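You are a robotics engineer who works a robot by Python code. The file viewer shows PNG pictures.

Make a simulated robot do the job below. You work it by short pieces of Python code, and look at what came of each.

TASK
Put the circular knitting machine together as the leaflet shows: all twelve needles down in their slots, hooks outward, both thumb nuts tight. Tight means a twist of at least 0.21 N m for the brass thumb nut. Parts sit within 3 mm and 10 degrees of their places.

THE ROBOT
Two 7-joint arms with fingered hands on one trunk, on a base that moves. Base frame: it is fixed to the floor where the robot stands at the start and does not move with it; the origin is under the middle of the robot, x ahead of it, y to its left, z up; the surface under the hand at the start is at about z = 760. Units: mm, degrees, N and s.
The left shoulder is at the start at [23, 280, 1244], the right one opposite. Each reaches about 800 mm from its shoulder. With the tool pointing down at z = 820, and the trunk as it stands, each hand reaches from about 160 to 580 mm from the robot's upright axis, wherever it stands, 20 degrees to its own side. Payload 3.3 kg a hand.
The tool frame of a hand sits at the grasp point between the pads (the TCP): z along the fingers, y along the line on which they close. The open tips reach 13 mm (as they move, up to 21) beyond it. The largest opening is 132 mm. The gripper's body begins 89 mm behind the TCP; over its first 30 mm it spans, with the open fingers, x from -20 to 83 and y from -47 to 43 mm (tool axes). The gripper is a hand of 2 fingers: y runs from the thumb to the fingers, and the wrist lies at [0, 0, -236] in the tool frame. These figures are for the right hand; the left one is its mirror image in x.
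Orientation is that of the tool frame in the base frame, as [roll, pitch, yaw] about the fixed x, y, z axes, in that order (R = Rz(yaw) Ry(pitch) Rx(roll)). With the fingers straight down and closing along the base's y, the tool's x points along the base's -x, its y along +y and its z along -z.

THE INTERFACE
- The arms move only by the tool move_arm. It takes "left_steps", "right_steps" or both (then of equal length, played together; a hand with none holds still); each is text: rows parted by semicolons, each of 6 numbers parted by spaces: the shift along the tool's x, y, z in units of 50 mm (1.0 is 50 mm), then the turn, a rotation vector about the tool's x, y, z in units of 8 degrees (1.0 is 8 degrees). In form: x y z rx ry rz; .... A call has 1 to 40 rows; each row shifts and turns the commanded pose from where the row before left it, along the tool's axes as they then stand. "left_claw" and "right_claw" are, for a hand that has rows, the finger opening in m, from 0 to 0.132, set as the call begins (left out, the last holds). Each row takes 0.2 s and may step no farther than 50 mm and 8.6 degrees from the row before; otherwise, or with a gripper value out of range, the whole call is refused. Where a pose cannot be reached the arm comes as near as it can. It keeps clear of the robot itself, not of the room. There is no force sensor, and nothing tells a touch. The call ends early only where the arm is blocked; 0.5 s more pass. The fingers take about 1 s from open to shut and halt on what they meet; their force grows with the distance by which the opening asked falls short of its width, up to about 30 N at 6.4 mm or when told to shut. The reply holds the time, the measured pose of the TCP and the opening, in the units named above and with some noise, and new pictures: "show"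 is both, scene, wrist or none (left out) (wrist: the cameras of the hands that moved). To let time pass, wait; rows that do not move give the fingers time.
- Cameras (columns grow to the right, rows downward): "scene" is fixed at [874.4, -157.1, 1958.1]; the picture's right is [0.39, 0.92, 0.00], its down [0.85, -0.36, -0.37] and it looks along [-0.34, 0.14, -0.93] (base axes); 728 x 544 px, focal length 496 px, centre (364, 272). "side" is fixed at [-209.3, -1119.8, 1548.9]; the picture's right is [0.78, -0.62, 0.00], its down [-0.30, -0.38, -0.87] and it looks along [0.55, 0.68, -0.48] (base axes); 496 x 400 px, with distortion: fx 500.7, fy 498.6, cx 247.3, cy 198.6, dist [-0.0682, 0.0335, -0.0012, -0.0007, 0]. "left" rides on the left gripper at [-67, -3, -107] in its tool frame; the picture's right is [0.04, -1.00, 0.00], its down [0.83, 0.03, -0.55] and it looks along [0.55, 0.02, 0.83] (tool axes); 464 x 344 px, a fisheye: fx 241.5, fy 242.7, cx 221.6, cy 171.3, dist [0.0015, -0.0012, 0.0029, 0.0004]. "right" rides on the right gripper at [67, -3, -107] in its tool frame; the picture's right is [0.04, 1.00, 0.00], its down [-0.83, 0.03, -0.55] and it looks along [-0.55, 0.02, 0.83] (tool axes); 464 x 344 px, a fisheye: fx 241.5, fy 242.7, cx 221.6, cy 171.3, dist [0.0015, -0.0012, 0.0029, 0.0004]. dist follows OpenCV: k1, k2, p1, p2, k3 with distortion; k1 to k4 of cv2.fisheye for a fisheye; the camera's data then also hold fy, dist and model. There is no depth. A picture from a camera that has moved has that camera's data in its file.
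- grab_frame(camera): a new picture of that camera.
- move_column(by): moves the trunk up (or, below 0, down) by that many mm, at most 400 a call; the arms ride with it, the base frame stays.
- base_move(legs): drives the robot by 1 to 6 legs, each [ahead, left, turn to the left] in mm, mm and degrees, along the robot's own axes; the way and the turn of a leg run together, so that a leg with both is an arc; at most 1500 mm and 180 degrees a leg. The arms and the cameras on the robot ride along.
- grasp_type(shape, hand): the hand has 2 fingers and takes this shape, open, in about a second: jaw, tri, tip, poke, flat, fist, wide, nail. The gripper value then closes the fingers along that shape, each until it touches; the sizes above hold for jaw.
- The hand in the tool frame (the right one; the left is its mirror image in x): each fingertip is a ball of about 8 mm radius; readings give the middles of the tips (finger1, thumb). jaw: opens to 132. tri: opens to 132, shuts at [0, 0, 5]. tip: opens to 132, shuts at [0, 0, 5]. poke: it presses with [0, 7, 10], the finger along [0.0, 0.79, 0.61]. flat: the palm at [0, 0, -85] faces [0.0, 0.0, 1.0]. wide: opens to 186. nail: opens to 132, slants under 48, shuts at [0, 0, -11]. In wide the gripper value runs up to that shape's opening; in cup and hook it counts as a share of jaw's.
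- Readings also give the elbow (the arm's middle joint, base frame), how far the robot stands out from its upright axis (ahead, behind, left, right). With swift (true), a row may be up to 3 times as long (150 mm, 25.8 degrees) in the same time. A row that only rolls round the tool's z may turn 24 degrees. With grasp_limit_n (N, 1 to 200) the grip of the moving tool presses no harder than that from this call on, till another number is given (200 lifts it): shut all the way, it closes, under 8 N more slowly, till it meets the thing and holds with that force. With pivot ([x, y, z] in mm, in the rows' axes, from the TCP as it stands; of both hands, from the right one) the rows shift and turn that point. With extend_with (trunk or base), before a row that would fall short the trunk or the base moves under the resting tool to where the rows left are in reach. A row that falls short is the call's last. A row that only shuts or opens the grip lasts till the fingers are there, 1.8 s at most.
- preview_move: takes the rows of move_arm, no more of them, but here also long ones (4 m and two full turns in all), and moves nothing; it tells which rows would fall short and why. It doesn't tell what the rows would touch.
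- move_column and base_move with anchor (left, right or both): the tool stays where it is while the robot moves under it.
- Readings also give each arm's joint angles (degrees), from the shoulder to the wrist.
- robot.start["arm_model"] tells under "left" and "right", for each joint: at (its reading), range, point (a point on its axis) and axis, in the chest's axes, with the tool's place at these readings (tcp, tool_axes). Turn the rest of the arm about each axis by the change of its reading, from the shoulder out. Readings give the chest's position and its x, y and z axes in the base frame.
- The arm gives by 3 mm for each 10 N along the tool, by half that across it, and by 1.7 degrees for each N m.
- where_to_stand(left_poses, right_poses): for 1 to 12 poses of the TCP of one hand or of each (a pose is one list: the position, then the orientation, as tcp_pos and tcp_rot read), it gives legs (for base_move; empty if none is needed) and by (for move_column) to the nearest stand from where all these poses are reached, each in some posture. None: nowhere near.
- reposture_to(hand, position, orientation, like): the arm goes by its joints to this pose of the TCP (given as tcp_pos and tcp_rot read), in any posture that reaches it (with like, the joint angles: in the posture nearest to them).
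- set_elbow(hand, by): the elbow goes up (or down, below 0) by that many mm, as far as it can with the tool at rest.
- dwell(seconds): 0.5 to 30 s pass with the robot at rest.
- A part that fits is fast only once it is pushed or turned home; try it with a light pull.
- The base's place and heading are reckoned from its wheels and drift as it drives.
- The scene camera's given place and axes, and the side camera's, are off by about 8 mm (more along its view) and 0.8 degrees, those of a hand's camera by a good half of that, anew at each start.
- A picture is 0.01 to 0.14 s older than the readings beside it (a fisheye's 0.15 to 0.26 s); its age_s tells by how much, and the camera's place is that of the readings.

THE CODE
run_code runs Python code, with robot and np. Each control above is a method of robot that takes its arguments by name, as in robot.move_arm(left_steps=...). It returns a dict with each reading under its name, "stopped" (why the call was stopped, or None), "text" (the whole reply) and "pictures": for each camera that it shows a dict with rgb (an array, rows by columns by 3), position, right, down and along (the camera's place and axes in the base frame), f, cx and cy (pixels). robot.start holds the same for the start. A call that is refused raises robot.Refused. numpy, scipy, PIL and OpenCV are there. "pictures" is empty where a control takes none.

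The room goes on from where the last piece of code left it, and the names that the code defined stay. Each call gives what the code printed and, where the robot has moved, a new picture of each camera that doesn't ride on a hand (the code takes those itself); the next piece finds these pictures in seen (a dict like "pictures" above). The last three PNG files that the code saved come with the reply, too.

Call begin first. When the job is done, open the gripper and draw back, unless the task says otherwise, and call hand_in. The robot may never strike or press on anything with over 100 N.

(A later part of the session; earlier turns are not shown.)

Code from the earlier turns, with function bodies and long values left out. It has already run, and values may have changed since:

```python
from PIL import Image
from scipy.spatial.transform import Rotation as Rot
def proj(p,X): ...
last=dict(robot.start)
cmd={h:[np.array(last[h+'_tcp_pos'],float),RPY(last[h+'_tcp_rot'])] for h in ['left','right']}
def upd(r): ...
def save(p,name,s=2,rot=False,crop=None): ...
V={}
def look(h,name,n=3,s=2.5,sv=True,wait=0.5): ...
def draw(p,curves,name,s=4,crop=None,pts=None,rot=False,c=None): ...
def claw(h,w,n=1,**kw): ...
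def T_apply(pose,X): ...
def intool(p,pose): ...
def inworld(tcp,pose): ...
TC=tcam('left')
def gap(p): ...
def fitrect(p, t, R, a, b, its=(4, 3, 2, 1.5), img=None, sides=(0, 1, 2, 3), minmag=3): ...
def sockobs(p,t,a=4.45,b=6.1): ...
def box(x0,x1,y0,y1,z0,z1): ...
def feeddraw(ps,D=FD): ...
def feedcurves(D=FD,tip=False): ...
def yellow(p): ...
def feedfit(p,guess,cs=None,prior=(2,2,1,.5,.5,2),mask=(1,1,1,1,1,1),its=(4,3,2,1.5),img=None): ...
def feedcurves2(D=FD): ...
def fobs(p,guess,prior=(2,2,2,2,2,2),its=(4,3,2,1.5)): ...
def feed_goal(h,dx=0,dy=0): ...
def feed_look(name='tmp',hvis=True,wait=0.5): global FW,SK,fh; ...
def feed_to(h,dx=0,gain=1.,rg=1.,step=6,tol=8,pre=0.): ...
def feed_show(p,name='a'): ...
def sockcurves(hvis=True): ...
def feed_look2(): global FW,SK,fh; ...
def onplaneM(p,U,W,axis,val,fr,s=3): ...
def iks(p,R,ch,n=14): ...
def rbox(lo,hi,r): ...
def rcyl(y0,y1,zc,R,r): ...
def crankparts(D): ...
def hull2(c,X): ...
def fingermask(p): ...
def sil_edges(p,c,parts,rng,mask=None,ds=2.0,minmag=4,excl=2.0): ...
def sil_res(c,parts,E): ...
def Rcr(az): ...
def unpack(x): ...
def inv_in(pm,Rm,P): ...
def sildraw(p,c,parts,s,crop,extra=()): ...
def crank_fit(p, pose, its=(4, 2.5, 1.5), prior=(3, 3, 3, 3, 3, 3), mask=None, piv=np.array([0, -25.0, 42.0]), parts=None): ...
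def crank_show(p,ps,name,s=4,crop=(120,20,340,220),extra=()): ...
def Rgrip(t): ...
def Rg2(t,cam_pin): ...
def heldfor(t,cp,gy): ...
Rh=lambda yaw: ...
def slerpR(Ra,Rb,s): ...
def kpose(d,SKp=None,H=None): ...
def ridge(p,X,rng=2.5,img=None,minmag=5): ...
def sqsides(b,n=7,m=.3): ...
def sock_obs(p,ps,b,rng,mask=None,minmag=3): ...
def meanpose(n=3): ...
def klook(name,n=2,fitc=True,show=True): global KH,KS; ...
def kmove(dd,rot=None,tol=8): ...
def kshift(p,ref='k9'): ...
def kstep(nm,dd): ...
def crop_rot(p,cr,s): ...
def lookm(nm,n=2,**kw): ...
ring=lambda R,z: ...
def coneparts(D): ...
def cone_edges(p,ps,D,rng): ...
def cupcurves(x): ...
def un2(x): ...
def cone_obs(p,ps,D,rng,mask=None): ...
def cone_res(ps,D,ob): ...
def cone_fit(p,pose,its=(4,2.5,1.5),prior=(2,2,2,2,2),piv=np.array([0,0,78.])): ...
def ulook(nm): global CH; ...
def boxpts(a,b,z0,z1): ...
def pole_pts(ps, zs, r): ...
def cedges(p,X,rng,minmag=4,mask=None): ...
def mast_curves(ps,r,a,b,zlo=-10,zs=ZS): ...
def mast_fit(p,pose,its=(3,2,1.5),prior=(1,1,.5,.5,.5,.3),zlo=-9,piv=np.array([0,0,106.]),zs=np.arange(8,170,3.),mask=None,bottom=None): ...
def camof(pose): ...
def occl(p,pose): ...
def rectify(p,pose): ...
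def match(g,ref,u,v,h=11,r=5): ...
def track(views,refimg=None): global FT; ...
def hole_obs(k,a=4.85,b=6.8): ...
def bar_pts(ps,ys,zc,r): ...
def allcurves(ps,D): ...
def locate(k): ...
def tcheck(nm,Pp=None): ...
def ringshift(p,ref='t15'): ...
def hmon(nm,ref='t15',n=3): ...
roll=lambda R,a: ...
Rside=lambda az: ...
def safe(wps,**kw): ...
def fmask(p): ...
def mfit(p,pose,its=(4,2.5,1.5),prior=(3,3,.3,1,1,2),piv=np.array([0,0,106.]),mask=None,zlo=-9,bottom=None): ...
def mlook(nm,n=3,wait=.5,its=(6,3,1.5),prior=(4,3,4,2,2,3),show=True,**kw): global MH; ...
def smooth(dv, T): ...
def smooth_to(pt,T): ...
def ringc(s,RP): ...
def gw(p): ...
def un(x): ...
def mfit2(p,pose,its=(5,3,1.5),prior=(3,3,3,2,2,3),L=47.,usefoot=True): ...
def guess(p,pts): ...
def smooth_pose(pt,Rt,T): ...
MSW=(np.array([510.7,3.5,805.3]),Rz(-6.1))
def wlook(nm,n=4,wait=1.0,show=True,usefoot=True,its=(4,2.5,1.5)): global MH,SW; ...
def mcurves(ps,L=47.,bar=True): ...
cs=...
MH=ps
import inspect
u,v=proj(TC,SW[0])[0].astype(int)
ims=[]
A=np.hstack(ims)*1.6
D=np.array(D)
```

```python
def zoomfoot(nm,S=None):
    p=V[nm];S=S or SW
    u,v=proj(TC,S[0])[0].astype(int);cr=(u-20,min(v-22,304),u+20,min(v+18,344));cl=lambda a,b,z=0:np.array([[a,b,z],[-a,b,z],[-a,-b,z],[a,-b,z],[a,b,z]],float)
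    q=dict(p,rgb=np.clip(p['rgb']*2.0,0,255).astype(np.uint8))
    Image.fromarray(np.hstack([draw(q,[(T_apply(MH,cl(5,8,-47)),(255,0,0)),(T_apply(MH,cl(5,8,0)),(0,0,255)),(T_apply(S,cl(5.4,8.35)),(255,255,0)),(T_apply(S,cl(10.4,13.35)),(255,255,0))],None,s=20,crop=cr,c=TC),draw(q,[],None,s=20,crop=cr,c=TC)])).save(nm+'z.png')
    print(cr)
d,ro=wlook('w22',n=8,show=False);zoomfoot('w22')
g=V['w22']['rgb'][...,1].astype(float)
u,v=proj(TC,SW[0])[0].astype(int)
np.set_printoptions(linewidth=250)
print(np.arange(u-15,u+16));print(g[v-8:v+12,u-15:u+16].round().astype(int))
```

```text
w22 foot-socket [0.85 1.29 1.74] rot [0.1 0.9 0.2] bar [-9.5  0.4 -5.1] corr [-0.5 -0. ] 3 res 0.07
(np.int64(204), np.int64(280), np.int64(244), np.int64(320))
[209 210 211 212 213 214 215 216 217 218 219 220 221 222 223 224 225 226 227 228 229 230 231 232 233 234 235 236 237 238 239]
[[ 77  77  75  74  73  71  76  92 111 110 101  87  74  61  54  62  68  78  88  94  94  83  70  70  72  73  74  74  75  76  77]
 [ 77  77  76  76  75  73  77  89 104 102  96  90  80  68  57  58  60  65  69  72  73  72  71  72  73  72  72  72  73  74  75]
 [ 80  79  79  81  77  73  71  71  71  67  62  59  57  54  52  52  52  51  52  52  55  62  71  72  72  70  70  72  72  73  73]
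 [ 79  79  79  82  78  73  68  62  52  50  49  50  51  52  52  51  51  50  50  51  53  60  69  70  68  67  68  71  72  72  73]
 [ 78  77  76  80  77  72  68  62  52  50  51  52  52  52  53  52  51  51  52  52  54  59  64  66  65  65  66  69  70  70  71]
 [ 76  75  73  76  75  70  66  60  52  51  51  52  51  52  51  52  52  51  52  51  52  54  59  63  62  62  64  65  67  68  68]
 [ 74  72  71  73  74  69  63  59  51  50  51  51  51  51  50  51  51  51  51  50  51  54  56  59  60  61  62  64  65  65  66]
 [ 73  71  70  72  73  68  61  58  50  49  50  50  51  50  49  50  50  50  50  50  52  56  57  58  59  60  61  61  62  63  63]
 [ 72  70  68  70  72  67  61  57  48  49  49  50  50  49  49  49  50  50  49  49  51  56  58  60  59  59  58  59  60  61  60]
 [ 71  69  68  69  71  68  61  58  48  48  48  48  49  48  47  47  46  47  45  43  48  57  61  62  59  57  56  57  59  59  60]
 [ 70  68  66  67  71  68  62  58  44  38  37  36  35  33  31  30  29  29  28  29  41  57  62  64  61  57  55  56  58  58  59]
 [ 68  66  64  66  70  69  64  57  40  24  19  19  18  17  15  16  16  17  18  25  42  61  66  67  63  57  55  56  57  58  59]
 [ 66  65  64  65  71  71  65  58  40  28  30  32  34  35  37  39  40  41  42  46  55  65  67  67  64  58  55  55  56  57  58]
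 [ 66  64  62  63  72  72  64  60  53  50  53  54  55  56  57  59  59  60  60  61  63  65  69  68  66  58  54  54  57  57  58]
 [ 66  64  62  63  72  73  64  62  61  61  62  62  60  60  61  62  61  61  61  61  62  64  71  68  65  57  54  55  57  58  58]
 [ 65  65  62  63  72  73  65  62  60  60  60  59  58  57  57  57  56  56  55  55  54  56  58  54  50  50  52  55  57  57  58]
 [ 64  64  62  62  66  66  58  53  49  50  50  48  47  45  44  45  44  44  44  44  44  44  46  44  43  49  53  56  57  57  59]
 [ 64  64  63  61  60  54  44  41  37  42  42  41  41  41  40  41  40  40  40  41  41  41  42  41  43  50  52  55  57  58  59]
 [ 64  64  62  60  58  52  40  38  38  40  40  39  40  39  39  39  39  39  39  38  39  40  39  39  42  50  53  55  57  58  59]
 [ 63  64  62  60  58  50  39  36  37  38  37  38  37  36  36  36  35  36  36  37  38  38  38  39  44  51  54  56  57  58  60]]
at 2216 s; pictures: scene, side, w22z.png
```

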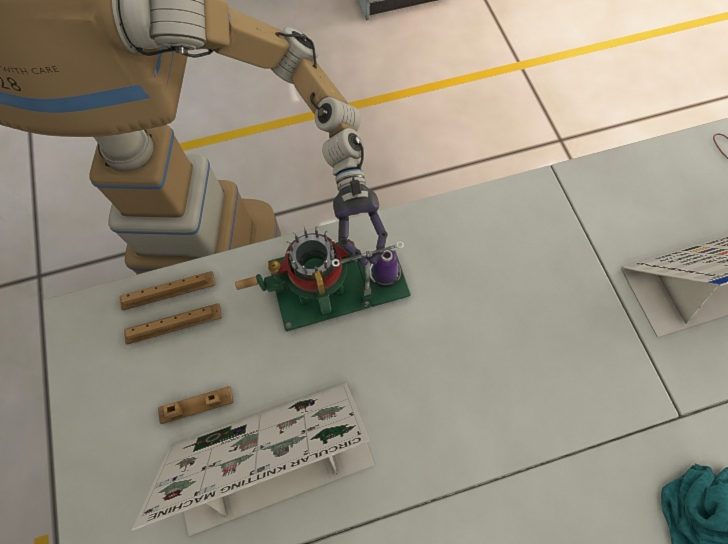

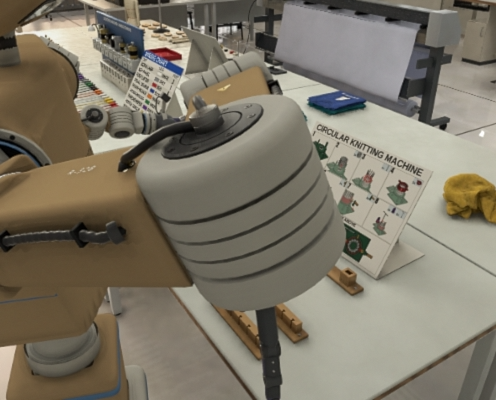

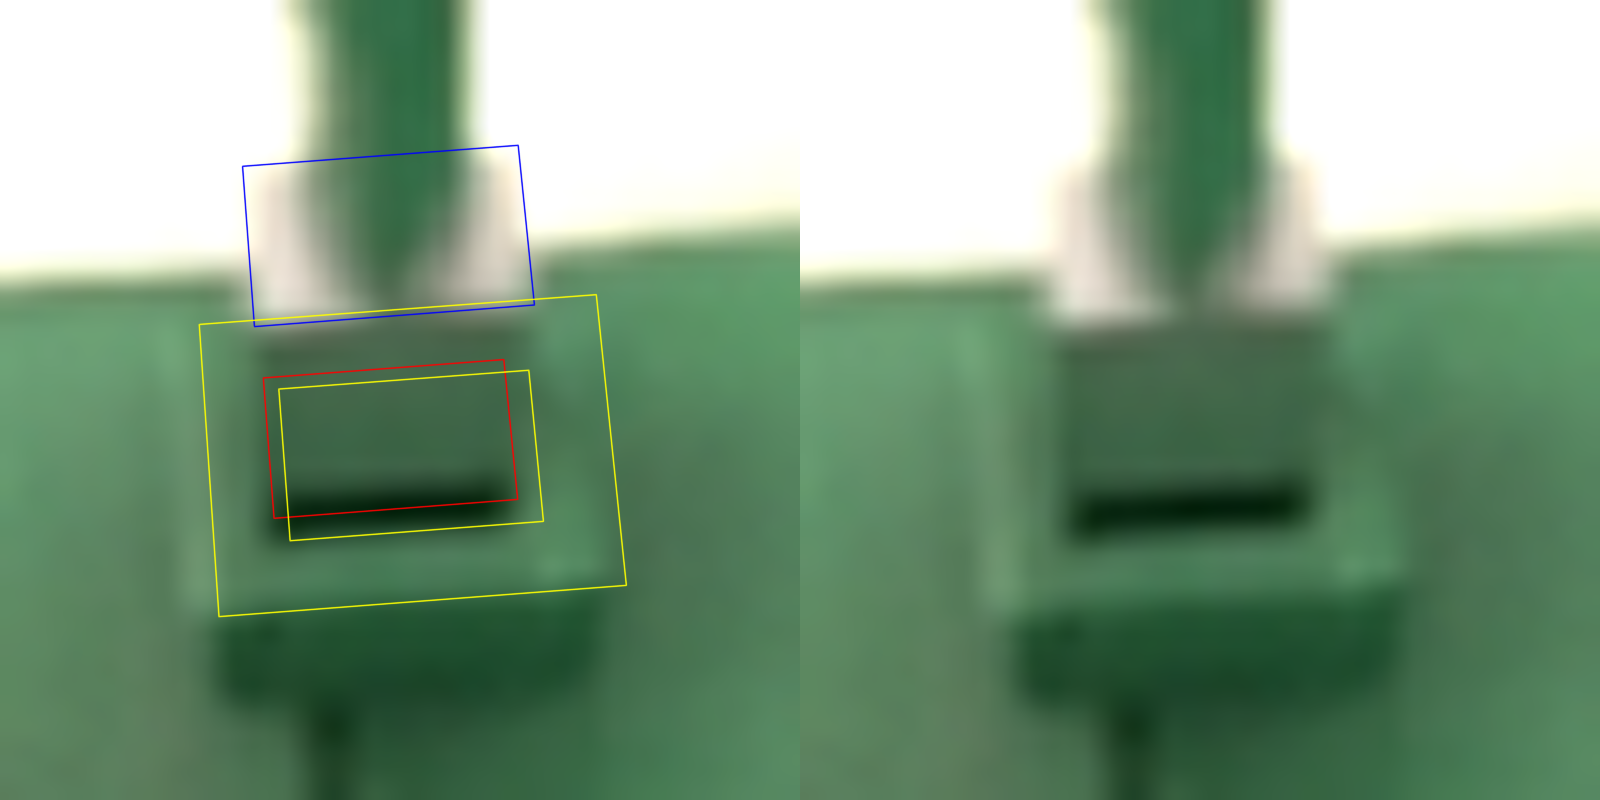

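```python
smooth(MSW[1]@np.array([-0.4,0,-4.0]),2.7)
d,ro=wlook('w23',n=6,show=False);zoomfoot('w23');print(meanpose(1)[0],cmd['left'][0])
```

```text
w23 foot-socket [-0.53  0.05 -4.03] rot [0.2 1.2 0.3] bar [-9.5  0.3 -5. ] corr [0. 0.] 0 res 0.09
(np.int64(202), np.int64(279), np.int64(242), np.int64(319))
[ 518.1    1.2 1036.7] [ 520.08    1.65 1037.35]
at 2221 s; pictures: scene, side, w23z.png
```

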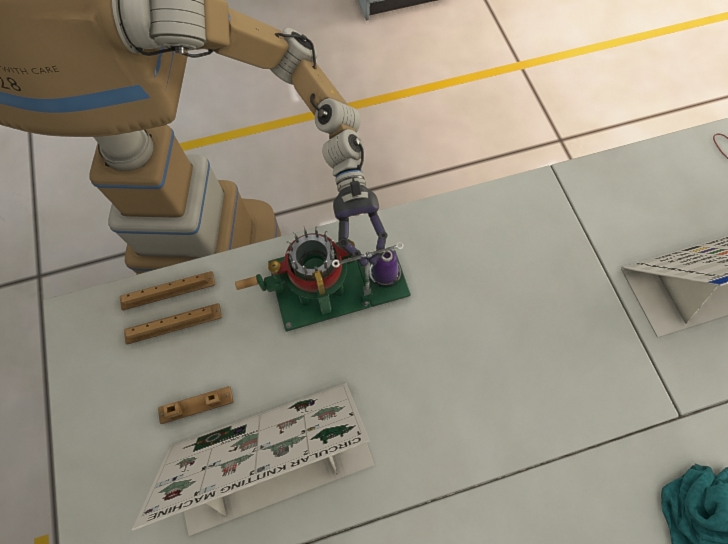

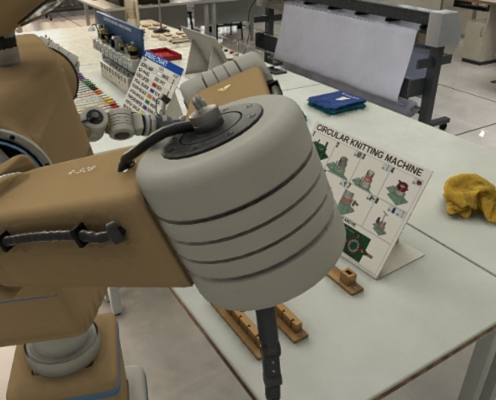

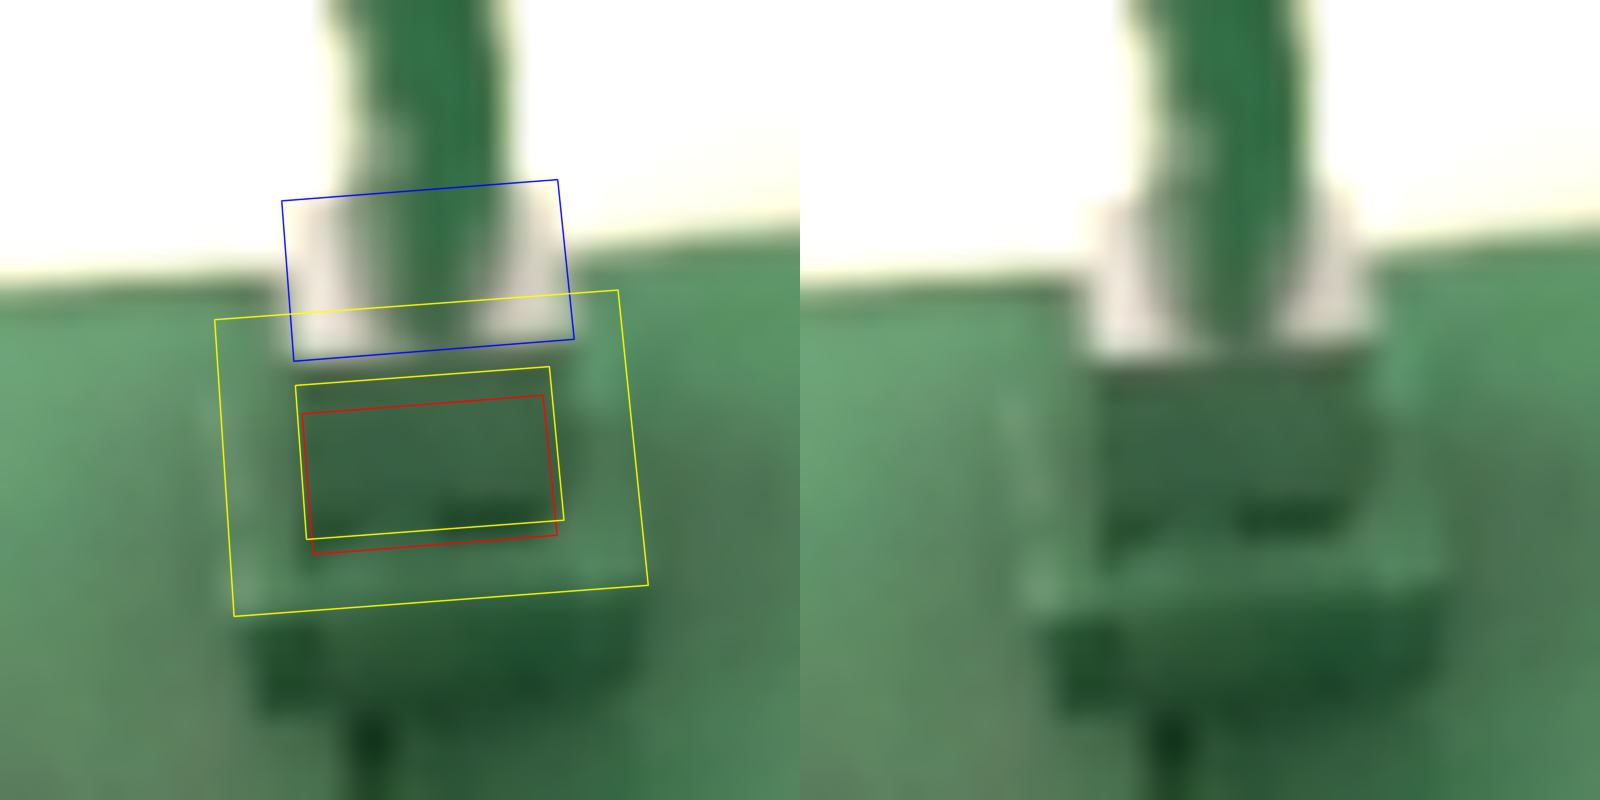

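```python
smooth(MSW[1]@np.array([0,0,-6.0]),2.7)
d,ro=wlook('w24',n=6,show=False);zoomfoot('w24');print(meanpose(1)[0],cmd['left'][0])
```

```text
w24 foot-socket [-0.36  0.12 -9.53] rot [0.1 1.2 0.2] bar [-9.5  0.3 -5. ] corr [0. 0.] 0 res 0.07
(np.int64(203), np.int64(278), np.int64(243), np.int64(318))
[ 518.3    1.4 1031.2] [ 520.08    1.65 1031.35]
at 2225 s; pictures: scene, side, w24z.png
```

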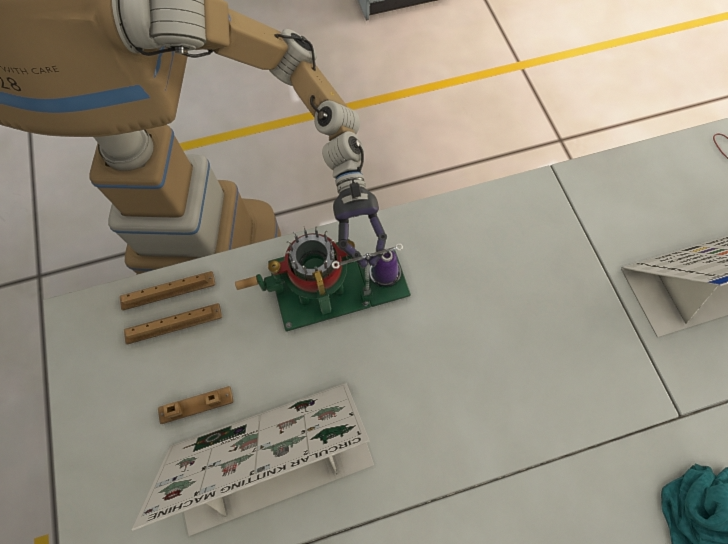

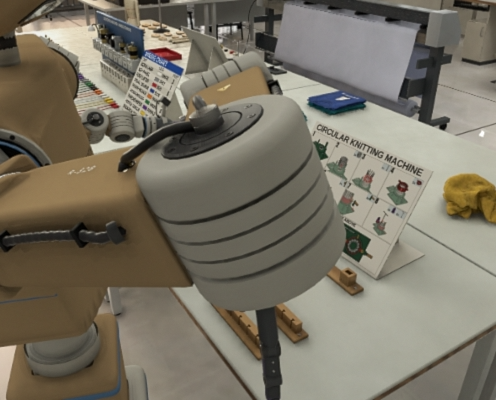

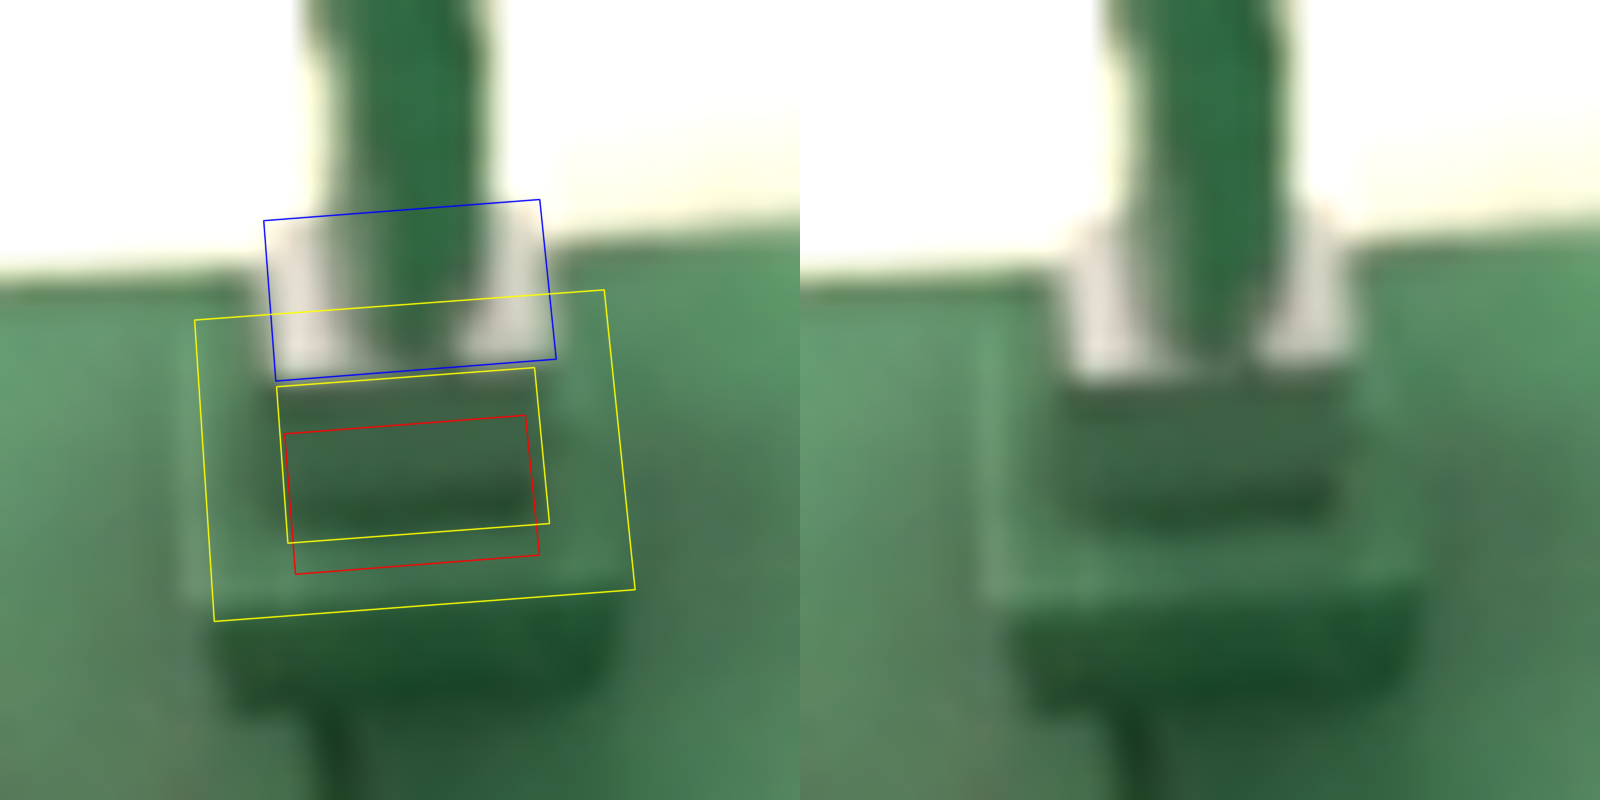

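```python
smooth(MSW[1]@np.array([-2,0,-6.0]),1.8)
d,ro=wlook('w25',n=4,show=False)
b=T_apply(MH,np.array([[0,0,198.8]]))[0]
if b[0]>-10.8:
    smooth(MSW[1]@np.array([-2,0,-7.0]),1.8)
    d,ro=wlook('w26',n=4,show=False);zoomfoot('w26');save(V['w26'],'w26f',2.5)
print(meanpose(1)[0],cmd['left'][0])
```

```text
w25 foot-socket [ -1.34   0.55 -14.26] rot [0.3 0.9 0.4] bar [-9.5  0.2 -5. ] corr [0. 0.] 0 res 0.09
w26 foot-socket [ -2.32  -0.76 -21.69] rot [0.3 0.5 0.4] bar [-9.5  0.2 -5. ] corr [0. 0.] 0 res 0.09
(np.int64(201), np.int64(272), np.int64(241), np.int64(312))
[ 513.     0.6 1019.1] [ 516.11    2.07 1018.35]
at 2233 s; pictures: scene, side, w26z.png, w26f.png
```

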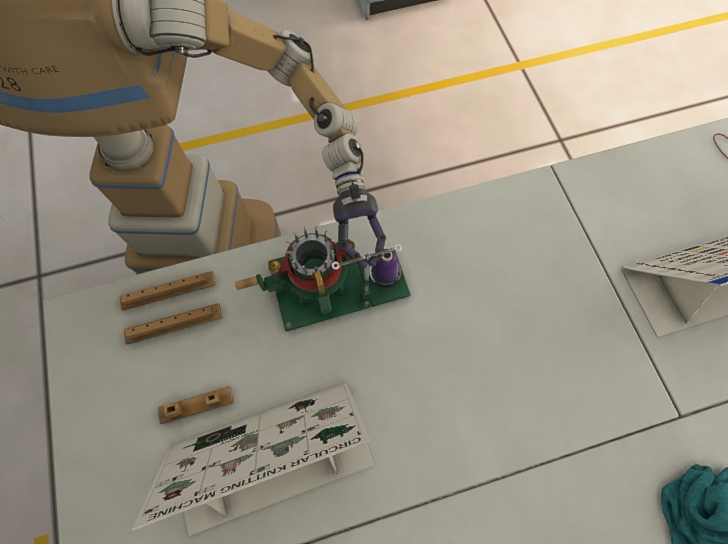

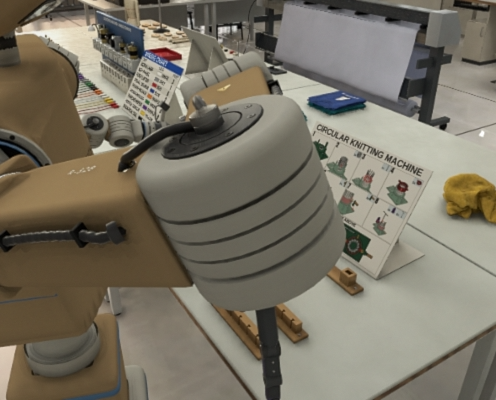

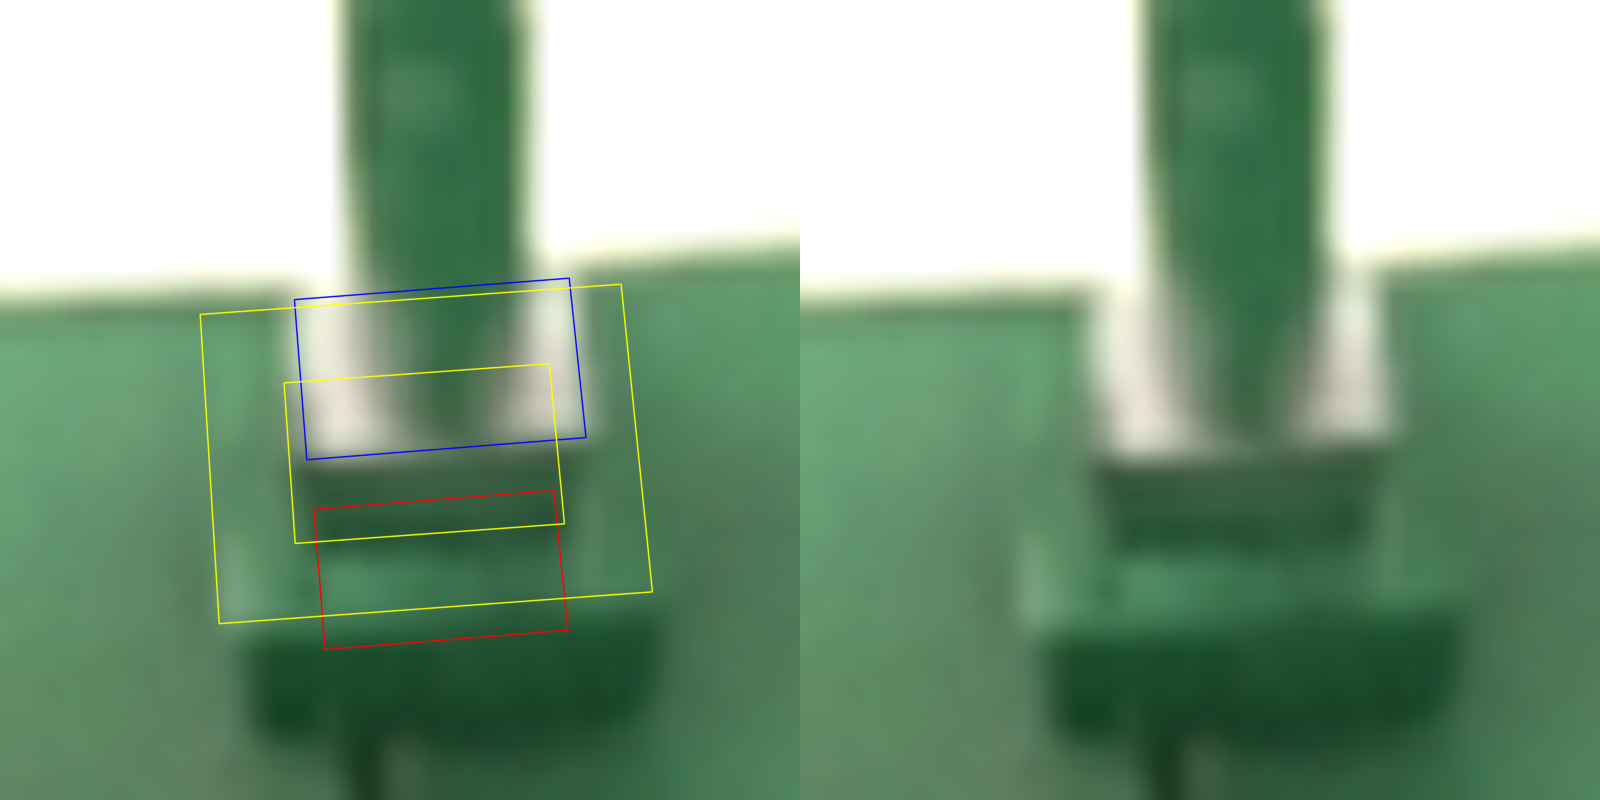

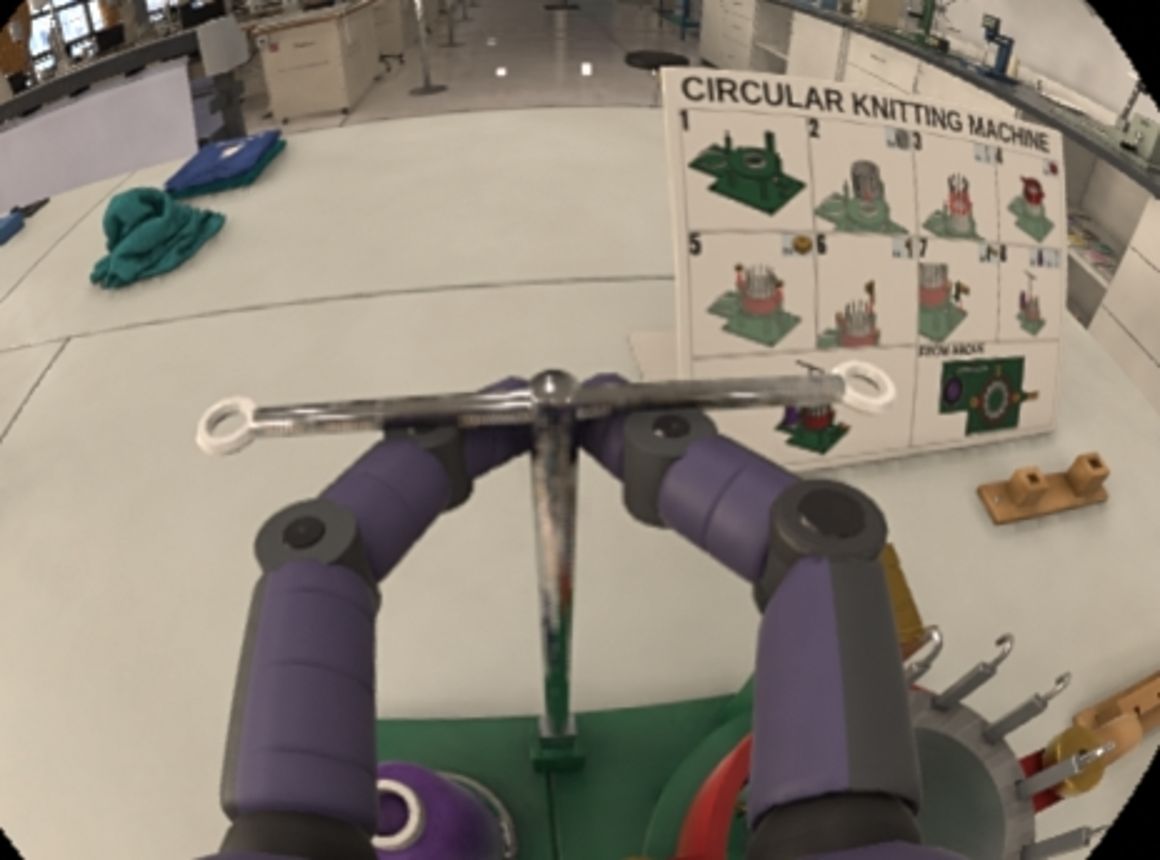

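```python
for i in range(4):
    smooth(MSW[1]@np.array([0,0,-5.0]),1.2)
    d,ro=wlook('w27',n=4,show=False,its=(6,4,2.5,1.5));b=T_apply(MH,np.array([[0,0,198.8]]))[0]
    print(meanpose(1)[0],cmd['left'][0])
    if b[0]<-11.5: break
zoomfoot('w27');save(V['w27'],'w27f',2.5)
```

```text
w27 foot-socket [ -1.37  -0.06 -28.02] rot [0.3 0.4 0.4] bar [-9.5  0.1 -5. ] corr [0. 0.] 0 res 0.09
[ 513.7    1.2 1012.8] [ 516.11    2.07 1013.35]
w27 foot-socket [ -2.22  -0.13 -32.17] rot [0.4 0.6 0.4] bar [-9.5  0.2 -4.9] corr [0. 0.] 0 res 0.09
[ 513.7     0.85 1008.6 ] [ 516.11    2.07 1008.35]
w27 foot-socket [ -1.38  -1.38 -34.39] rot [0.3 0.3 0.2] bar [-10.9   0.5  -5.7] corr [0. 0.] 0 res 0.09
[ 513.6   -0.6 1004.9] [ 516.11    2.07 1003.35]
w27 foot-socket [  0.    -0.86 -40.36] rot [ 0.  -0.1  0. ] bar [-11.4   1.4  -6.3] corr [0. 0.] 0 res 0.13
[513.7   0.2 998.3] [516.11   2.07 998.35]
(np.int64(201), np.int64(268), np.int64(241), np.int64(308))
at 2246 s; pictures: scene, side, w27z.png, w27f.png
```

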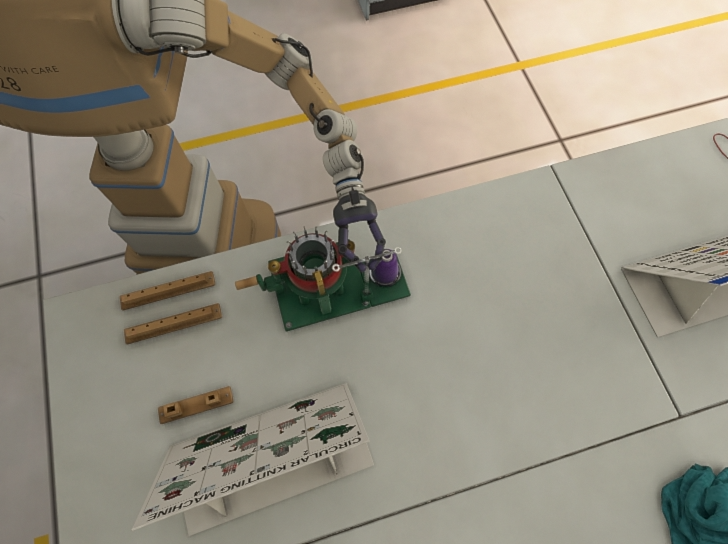

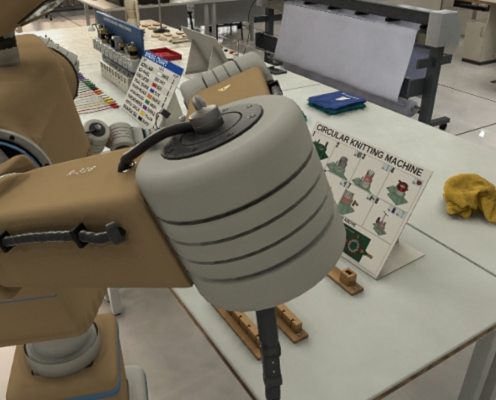

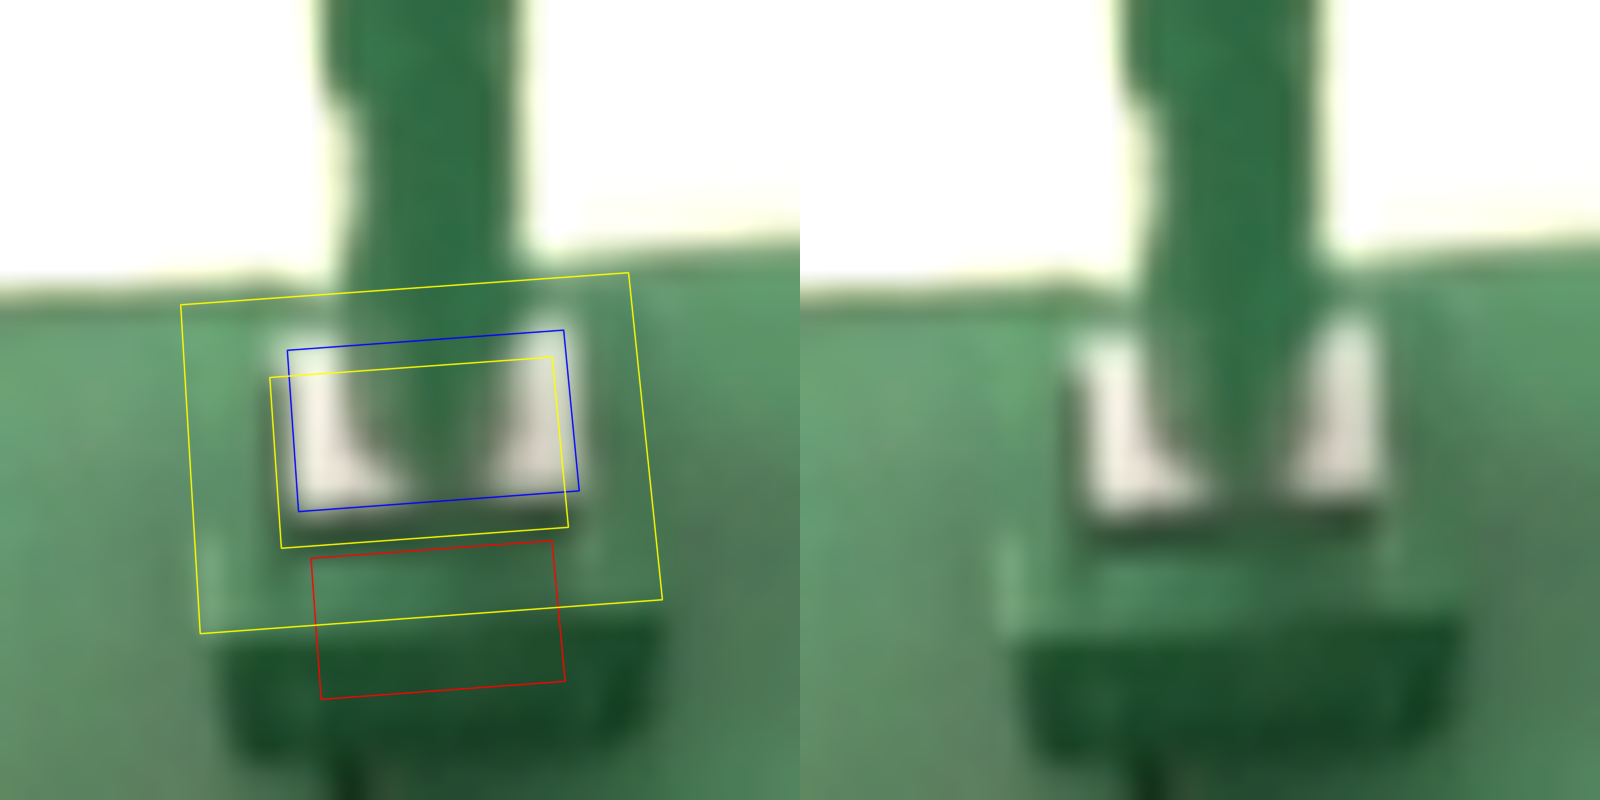

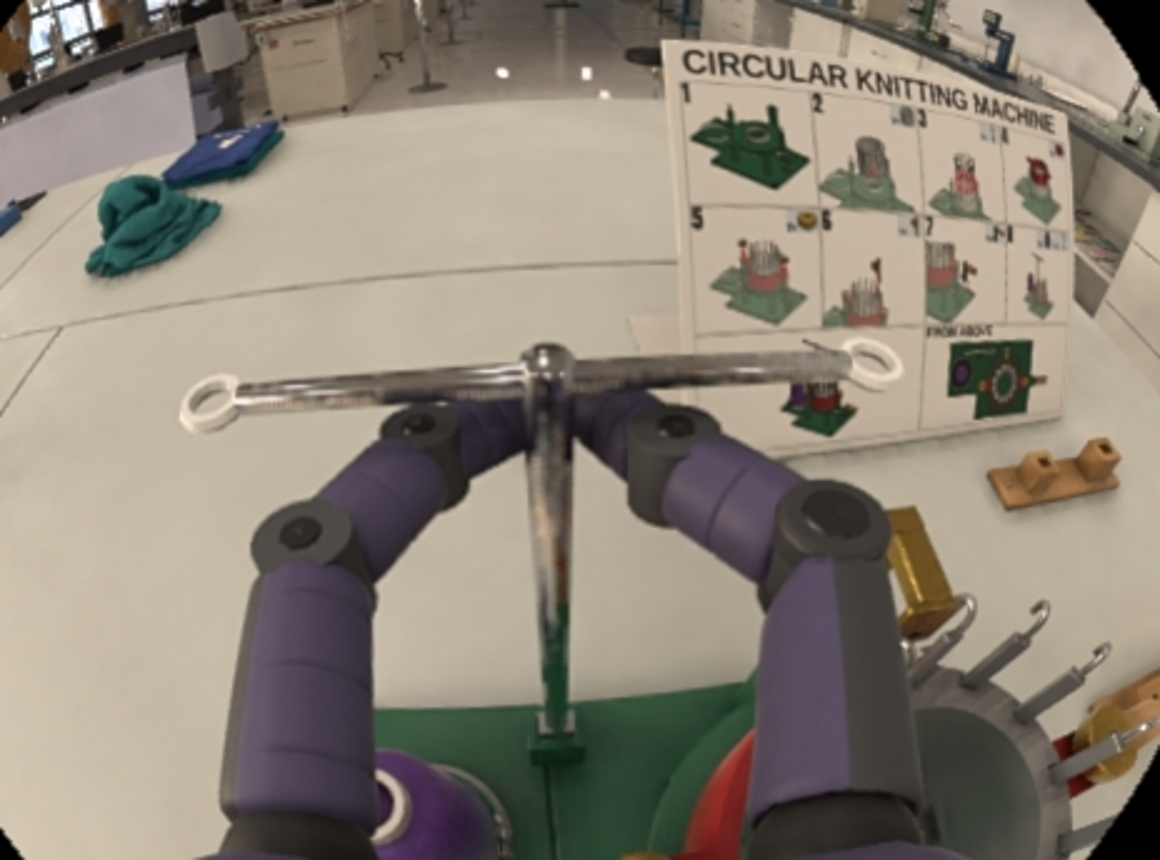

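```python
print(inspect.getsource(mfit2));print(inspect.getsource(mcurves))
claw('left',20,3);claw('left',45,3)
p=look('left','w28',n=6,sv=False);p['tcp']=meanpose(1)
best=[]
for dz in (0,3,5,7):
    M0=(MH[0]+MH[1]@np.array([0,0,dz]),MH[1])
    M1,x,r,cs=mfit2(p,M0,its=(4,2.5,1.5),usefoot=True)
    W=inworld(p,M1);print(dz,r,W[0],T_apply(W,np.array([[0,0,198.8]]))[0],np.degrees(Rot.from_matrix(MSW[1].T@W[1]).as_rotvec()))
    best.append((r,M1,cs))
r,M1,cs=min(best,key=lambda a:a[0])
Image.fromarray(draw(p,[(X,(255,0,0)) for X in cs],None,s=3,c=TC)).save('w28.png')
```

```text
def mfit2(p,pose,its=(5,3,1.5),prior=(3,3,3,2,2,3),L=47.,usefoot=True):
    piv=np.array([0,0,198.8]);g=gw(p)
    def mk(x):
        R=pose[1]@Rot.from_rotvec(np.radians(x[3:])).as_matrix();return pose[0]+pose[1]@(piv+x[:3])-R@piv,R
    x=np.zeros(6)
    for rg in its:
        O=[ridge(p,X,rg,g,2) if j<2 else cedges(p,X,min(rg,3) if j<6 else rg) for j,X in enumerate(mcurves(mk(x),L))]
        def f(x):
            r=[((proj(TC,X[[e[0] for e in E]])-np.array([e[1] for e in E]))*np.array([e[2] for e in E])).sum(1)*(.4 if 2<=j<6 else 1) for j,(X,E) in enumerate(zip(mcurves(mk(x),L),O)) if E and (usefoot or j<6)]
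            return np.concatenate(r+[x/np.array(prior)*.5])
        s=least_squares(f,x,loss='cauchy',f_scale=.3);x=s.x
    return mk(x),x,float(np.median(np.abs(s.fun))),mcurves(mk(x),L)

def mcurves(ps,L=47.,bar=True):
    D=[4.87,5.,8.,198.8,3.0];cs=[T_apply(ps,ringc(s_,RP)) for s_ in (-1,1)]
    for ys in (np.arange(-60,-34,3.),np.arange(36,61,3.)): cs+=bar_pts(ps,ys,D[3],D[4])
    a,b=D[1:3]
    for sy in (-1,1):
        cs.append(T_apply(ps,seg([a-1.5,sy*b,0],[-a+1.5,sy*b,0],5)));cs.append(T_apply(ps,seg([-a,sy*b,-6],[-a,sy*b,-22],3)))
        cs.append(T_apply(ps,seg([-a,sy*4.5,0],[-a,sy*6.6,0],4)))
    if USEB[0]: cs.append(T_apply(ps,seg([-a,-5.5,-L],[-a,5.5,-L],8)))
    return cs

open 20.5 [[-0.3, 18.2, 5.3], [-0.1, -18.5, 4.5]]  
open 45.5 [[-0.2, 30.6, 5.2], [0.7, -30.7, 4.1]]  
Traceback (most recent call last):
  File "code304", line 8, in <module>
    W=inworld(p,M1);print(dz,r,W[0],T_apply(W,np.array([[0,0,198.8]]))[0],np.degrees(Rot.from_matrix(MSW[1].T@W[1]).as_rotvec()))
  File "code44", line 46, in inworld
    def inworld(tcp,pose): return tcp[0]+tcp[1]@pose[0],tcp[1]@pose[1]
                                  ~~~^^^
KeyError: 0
at 2250 s; pictures: scene, side
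```

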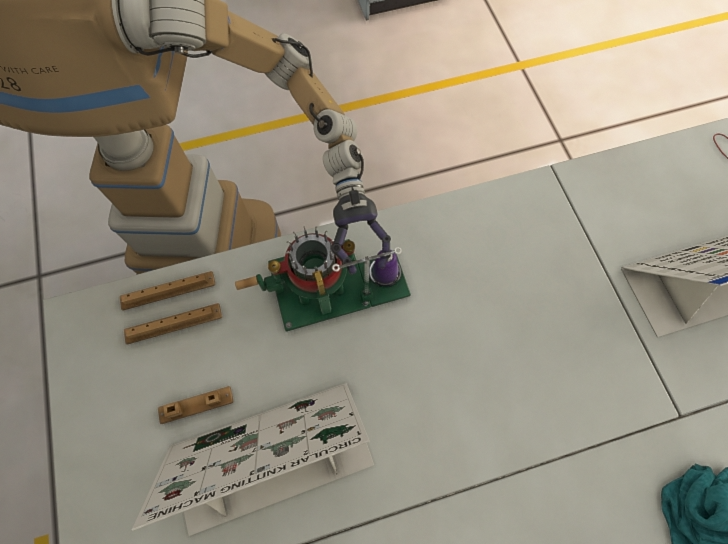

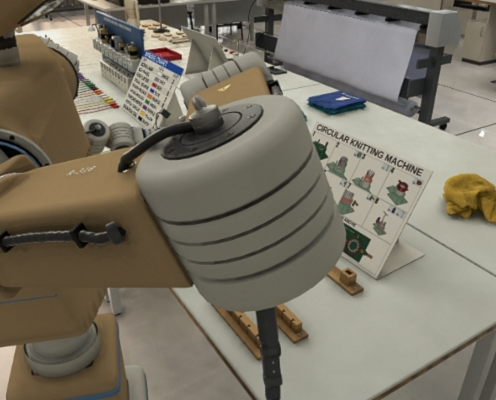

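```python
best=[]
for dz in (0,3,5,7):
    M0=(MH[0]+MH[1]@np.array([0,0,dz]),MH[1])
    M1,x,r,cs=mfit2(p,M0,its=(4,2.5,1.5),usefoot=True)
    W=inworld(p['tcp'],M1);print(dz,r,W[0],T_apply(W,np.array([[0,0,198.8]]))[0],np.degrees(Rot.from_matrix(MSW[1].T@W[1]).as_rotvec()))
    best.append((r,M1,cs))
r,M1,cs=min(best,key=lambda a:a[0])
Image.fromarray(draw(p,[(X,(255,0,0)) for X in cs],None,s=3,c=TC)).save('w28.png')
```

```text
0 0.10985722642918766 [510.6    2.61 812.29] [ 509.82    2.48 1011.09] [ 0.06 -0.22 -0.05]
3 0.07312118461702019 [509.39   2.75 816.49] [ 510.84    2.32 1015.29] [0.08 0.43 0.05]
5 0.0746139233241618 [509.39   2.75 816.5 ] [ 510.84    2.31 1015.29] [0.08 0.43 0.05]
7 0.0733051632199582 [509.39   2.75 816.5 ] [ 510.84    2.32 1015.29] [0.08 0.43 0.05]
at 2250 s; pictures: w28.png
```

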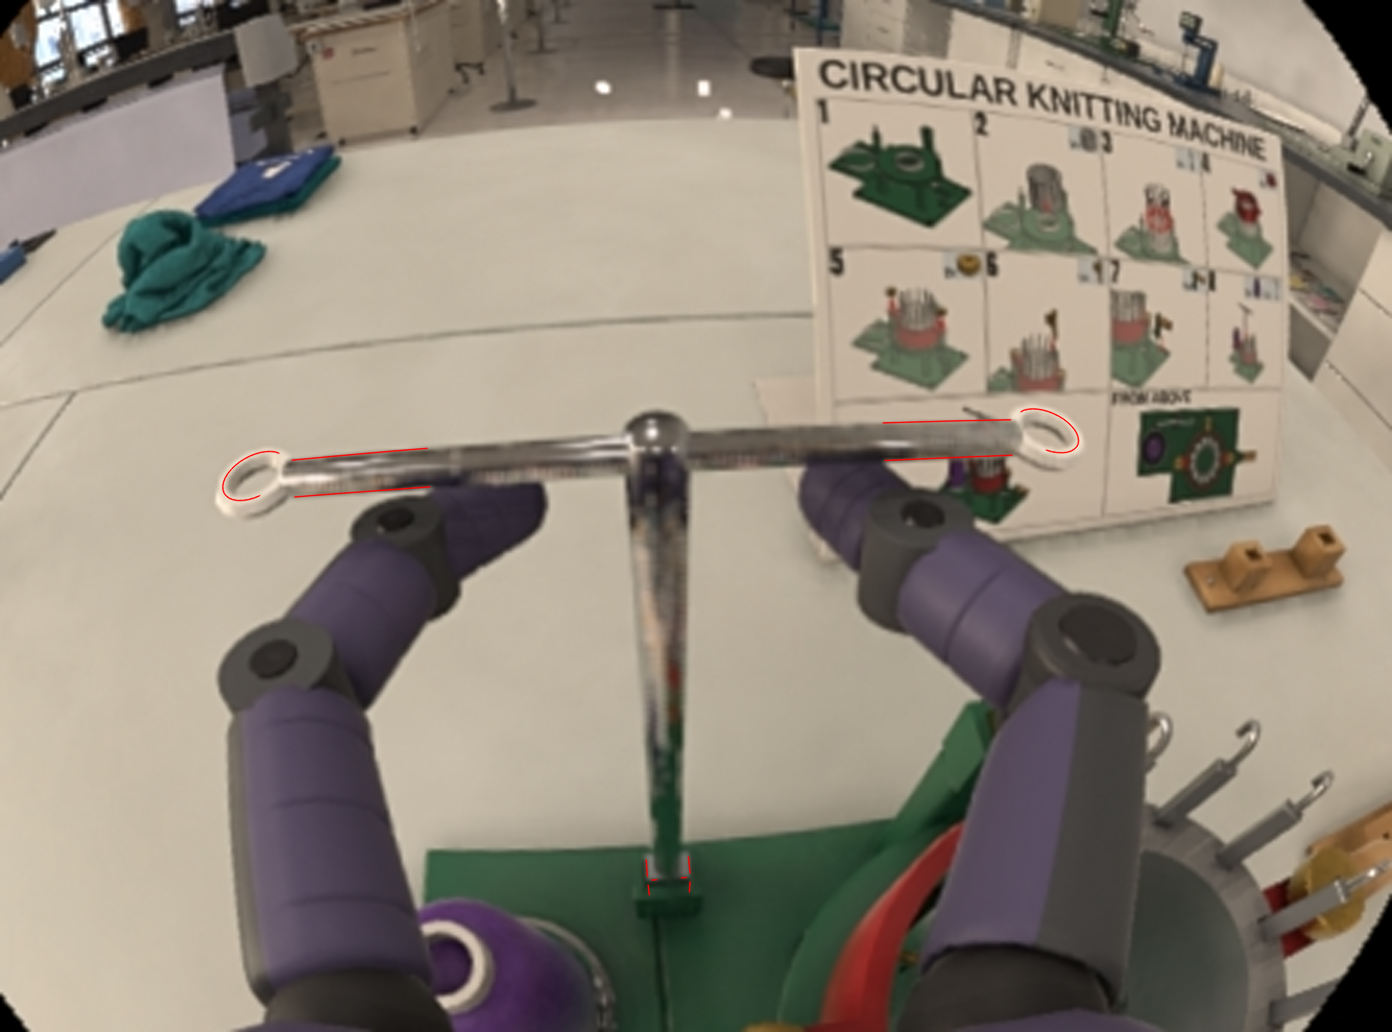

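```python
MW=inworld(p['tcp'],M1)
pc=cmd['left'][0].copy();P_ins=pc.copy();ax=MSW[1][:,0]
smooth_to(pc-ax*38+np.array([0,0,3]),1.6)
smooth_to(pc-ax*38+np.array([0,0,40]),1.6)
claw('left',14,3)
smooth_to(pc+np.array([0,1.5,36]),1.6)
def mlook(nm,n=5,show=False,wait=0.6):
    global MW
    p=look('left',nm,n=n,sv=False,wait=wait);p['tcp']=meanpose(1)
    best=[]
    for dz in (0,-3,3):
        M0=intool(p,(MW[0]+np.array([0,0,dz]),MW[1]))
        M1,x,r,cs=mfit2(p,M0,its=(4,2.5,1.5),usefoot=True);best.append((r,M1,cs))
    r,M1,cs=min(best,key=lambda a:a[0]);MW=inworld(p['tcp'],M1)
    B=np.array([[0,0,198.8]])
    print(nm,'res %.2f'%r,'barW',T_apply(MW,B)[0].round(1),'barT',T_apply(M1,B)[0].round(1),'rot',np.degrees(Rot.from_matrix(MSW[1].T@MW[1]).as_rotvec()).round(1),'lag',(p['tcp'][0]-cmd['left'][0]).round(1),'cmdz',cmd['left'][0][2].round(1),np.array(last['left_fingertips'])[:,0])
    if show: Image.fromarray(draw(p,[(X,(255,0,0)) for X in cs],None,s=3,c=TC)).save(nm+'.png')
    return p,M1
p,M1=mlook('w29',show=True)
```

```text
left pos [ 474.8    4.3 1002.6] rot [-171.8   78.2  178. ] err [-3.52 -1.81  1.25] aerr [-0.21 -0.17  0.31] open 45.5 q [-39.  22.  46. 106. -20.   4. 130.] t 2251.5
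left pos [ 476.5    5.9 1039.3] rot [-171.9   78.2  177.9] err [-1.82 -0.21  0.95] aerr [-0.19 -0.17  0.31] open 45.5 q [-42.  24.  50. 112. -23.  -0. 136.] t 2253.5
open 13.5 [[-0.7, 14.9, 4.3], [-0.2, -14.6, 5.5]]  
left pos [ 512.9    2.3 1034.6] rot [-171.7   78.2  178. ] err [-3.21 -1.27  0.25] aerr [-0.23 -0.17  0.21] open 13.6 q [-35.  28.  47. 107. -22.  -2. 135.] t 2256.8
w29 res 0.07 barW [ 511.4    2.8 1015.5] barT [19.1  0.8  2.3] rot [-0.1  0.4 -0.1] lag [-3.2 -1.3  0.3] cmdz 1034.4 [-0.7 -0.2]
at 2258 s; pictures: scene, side, w29.png
```

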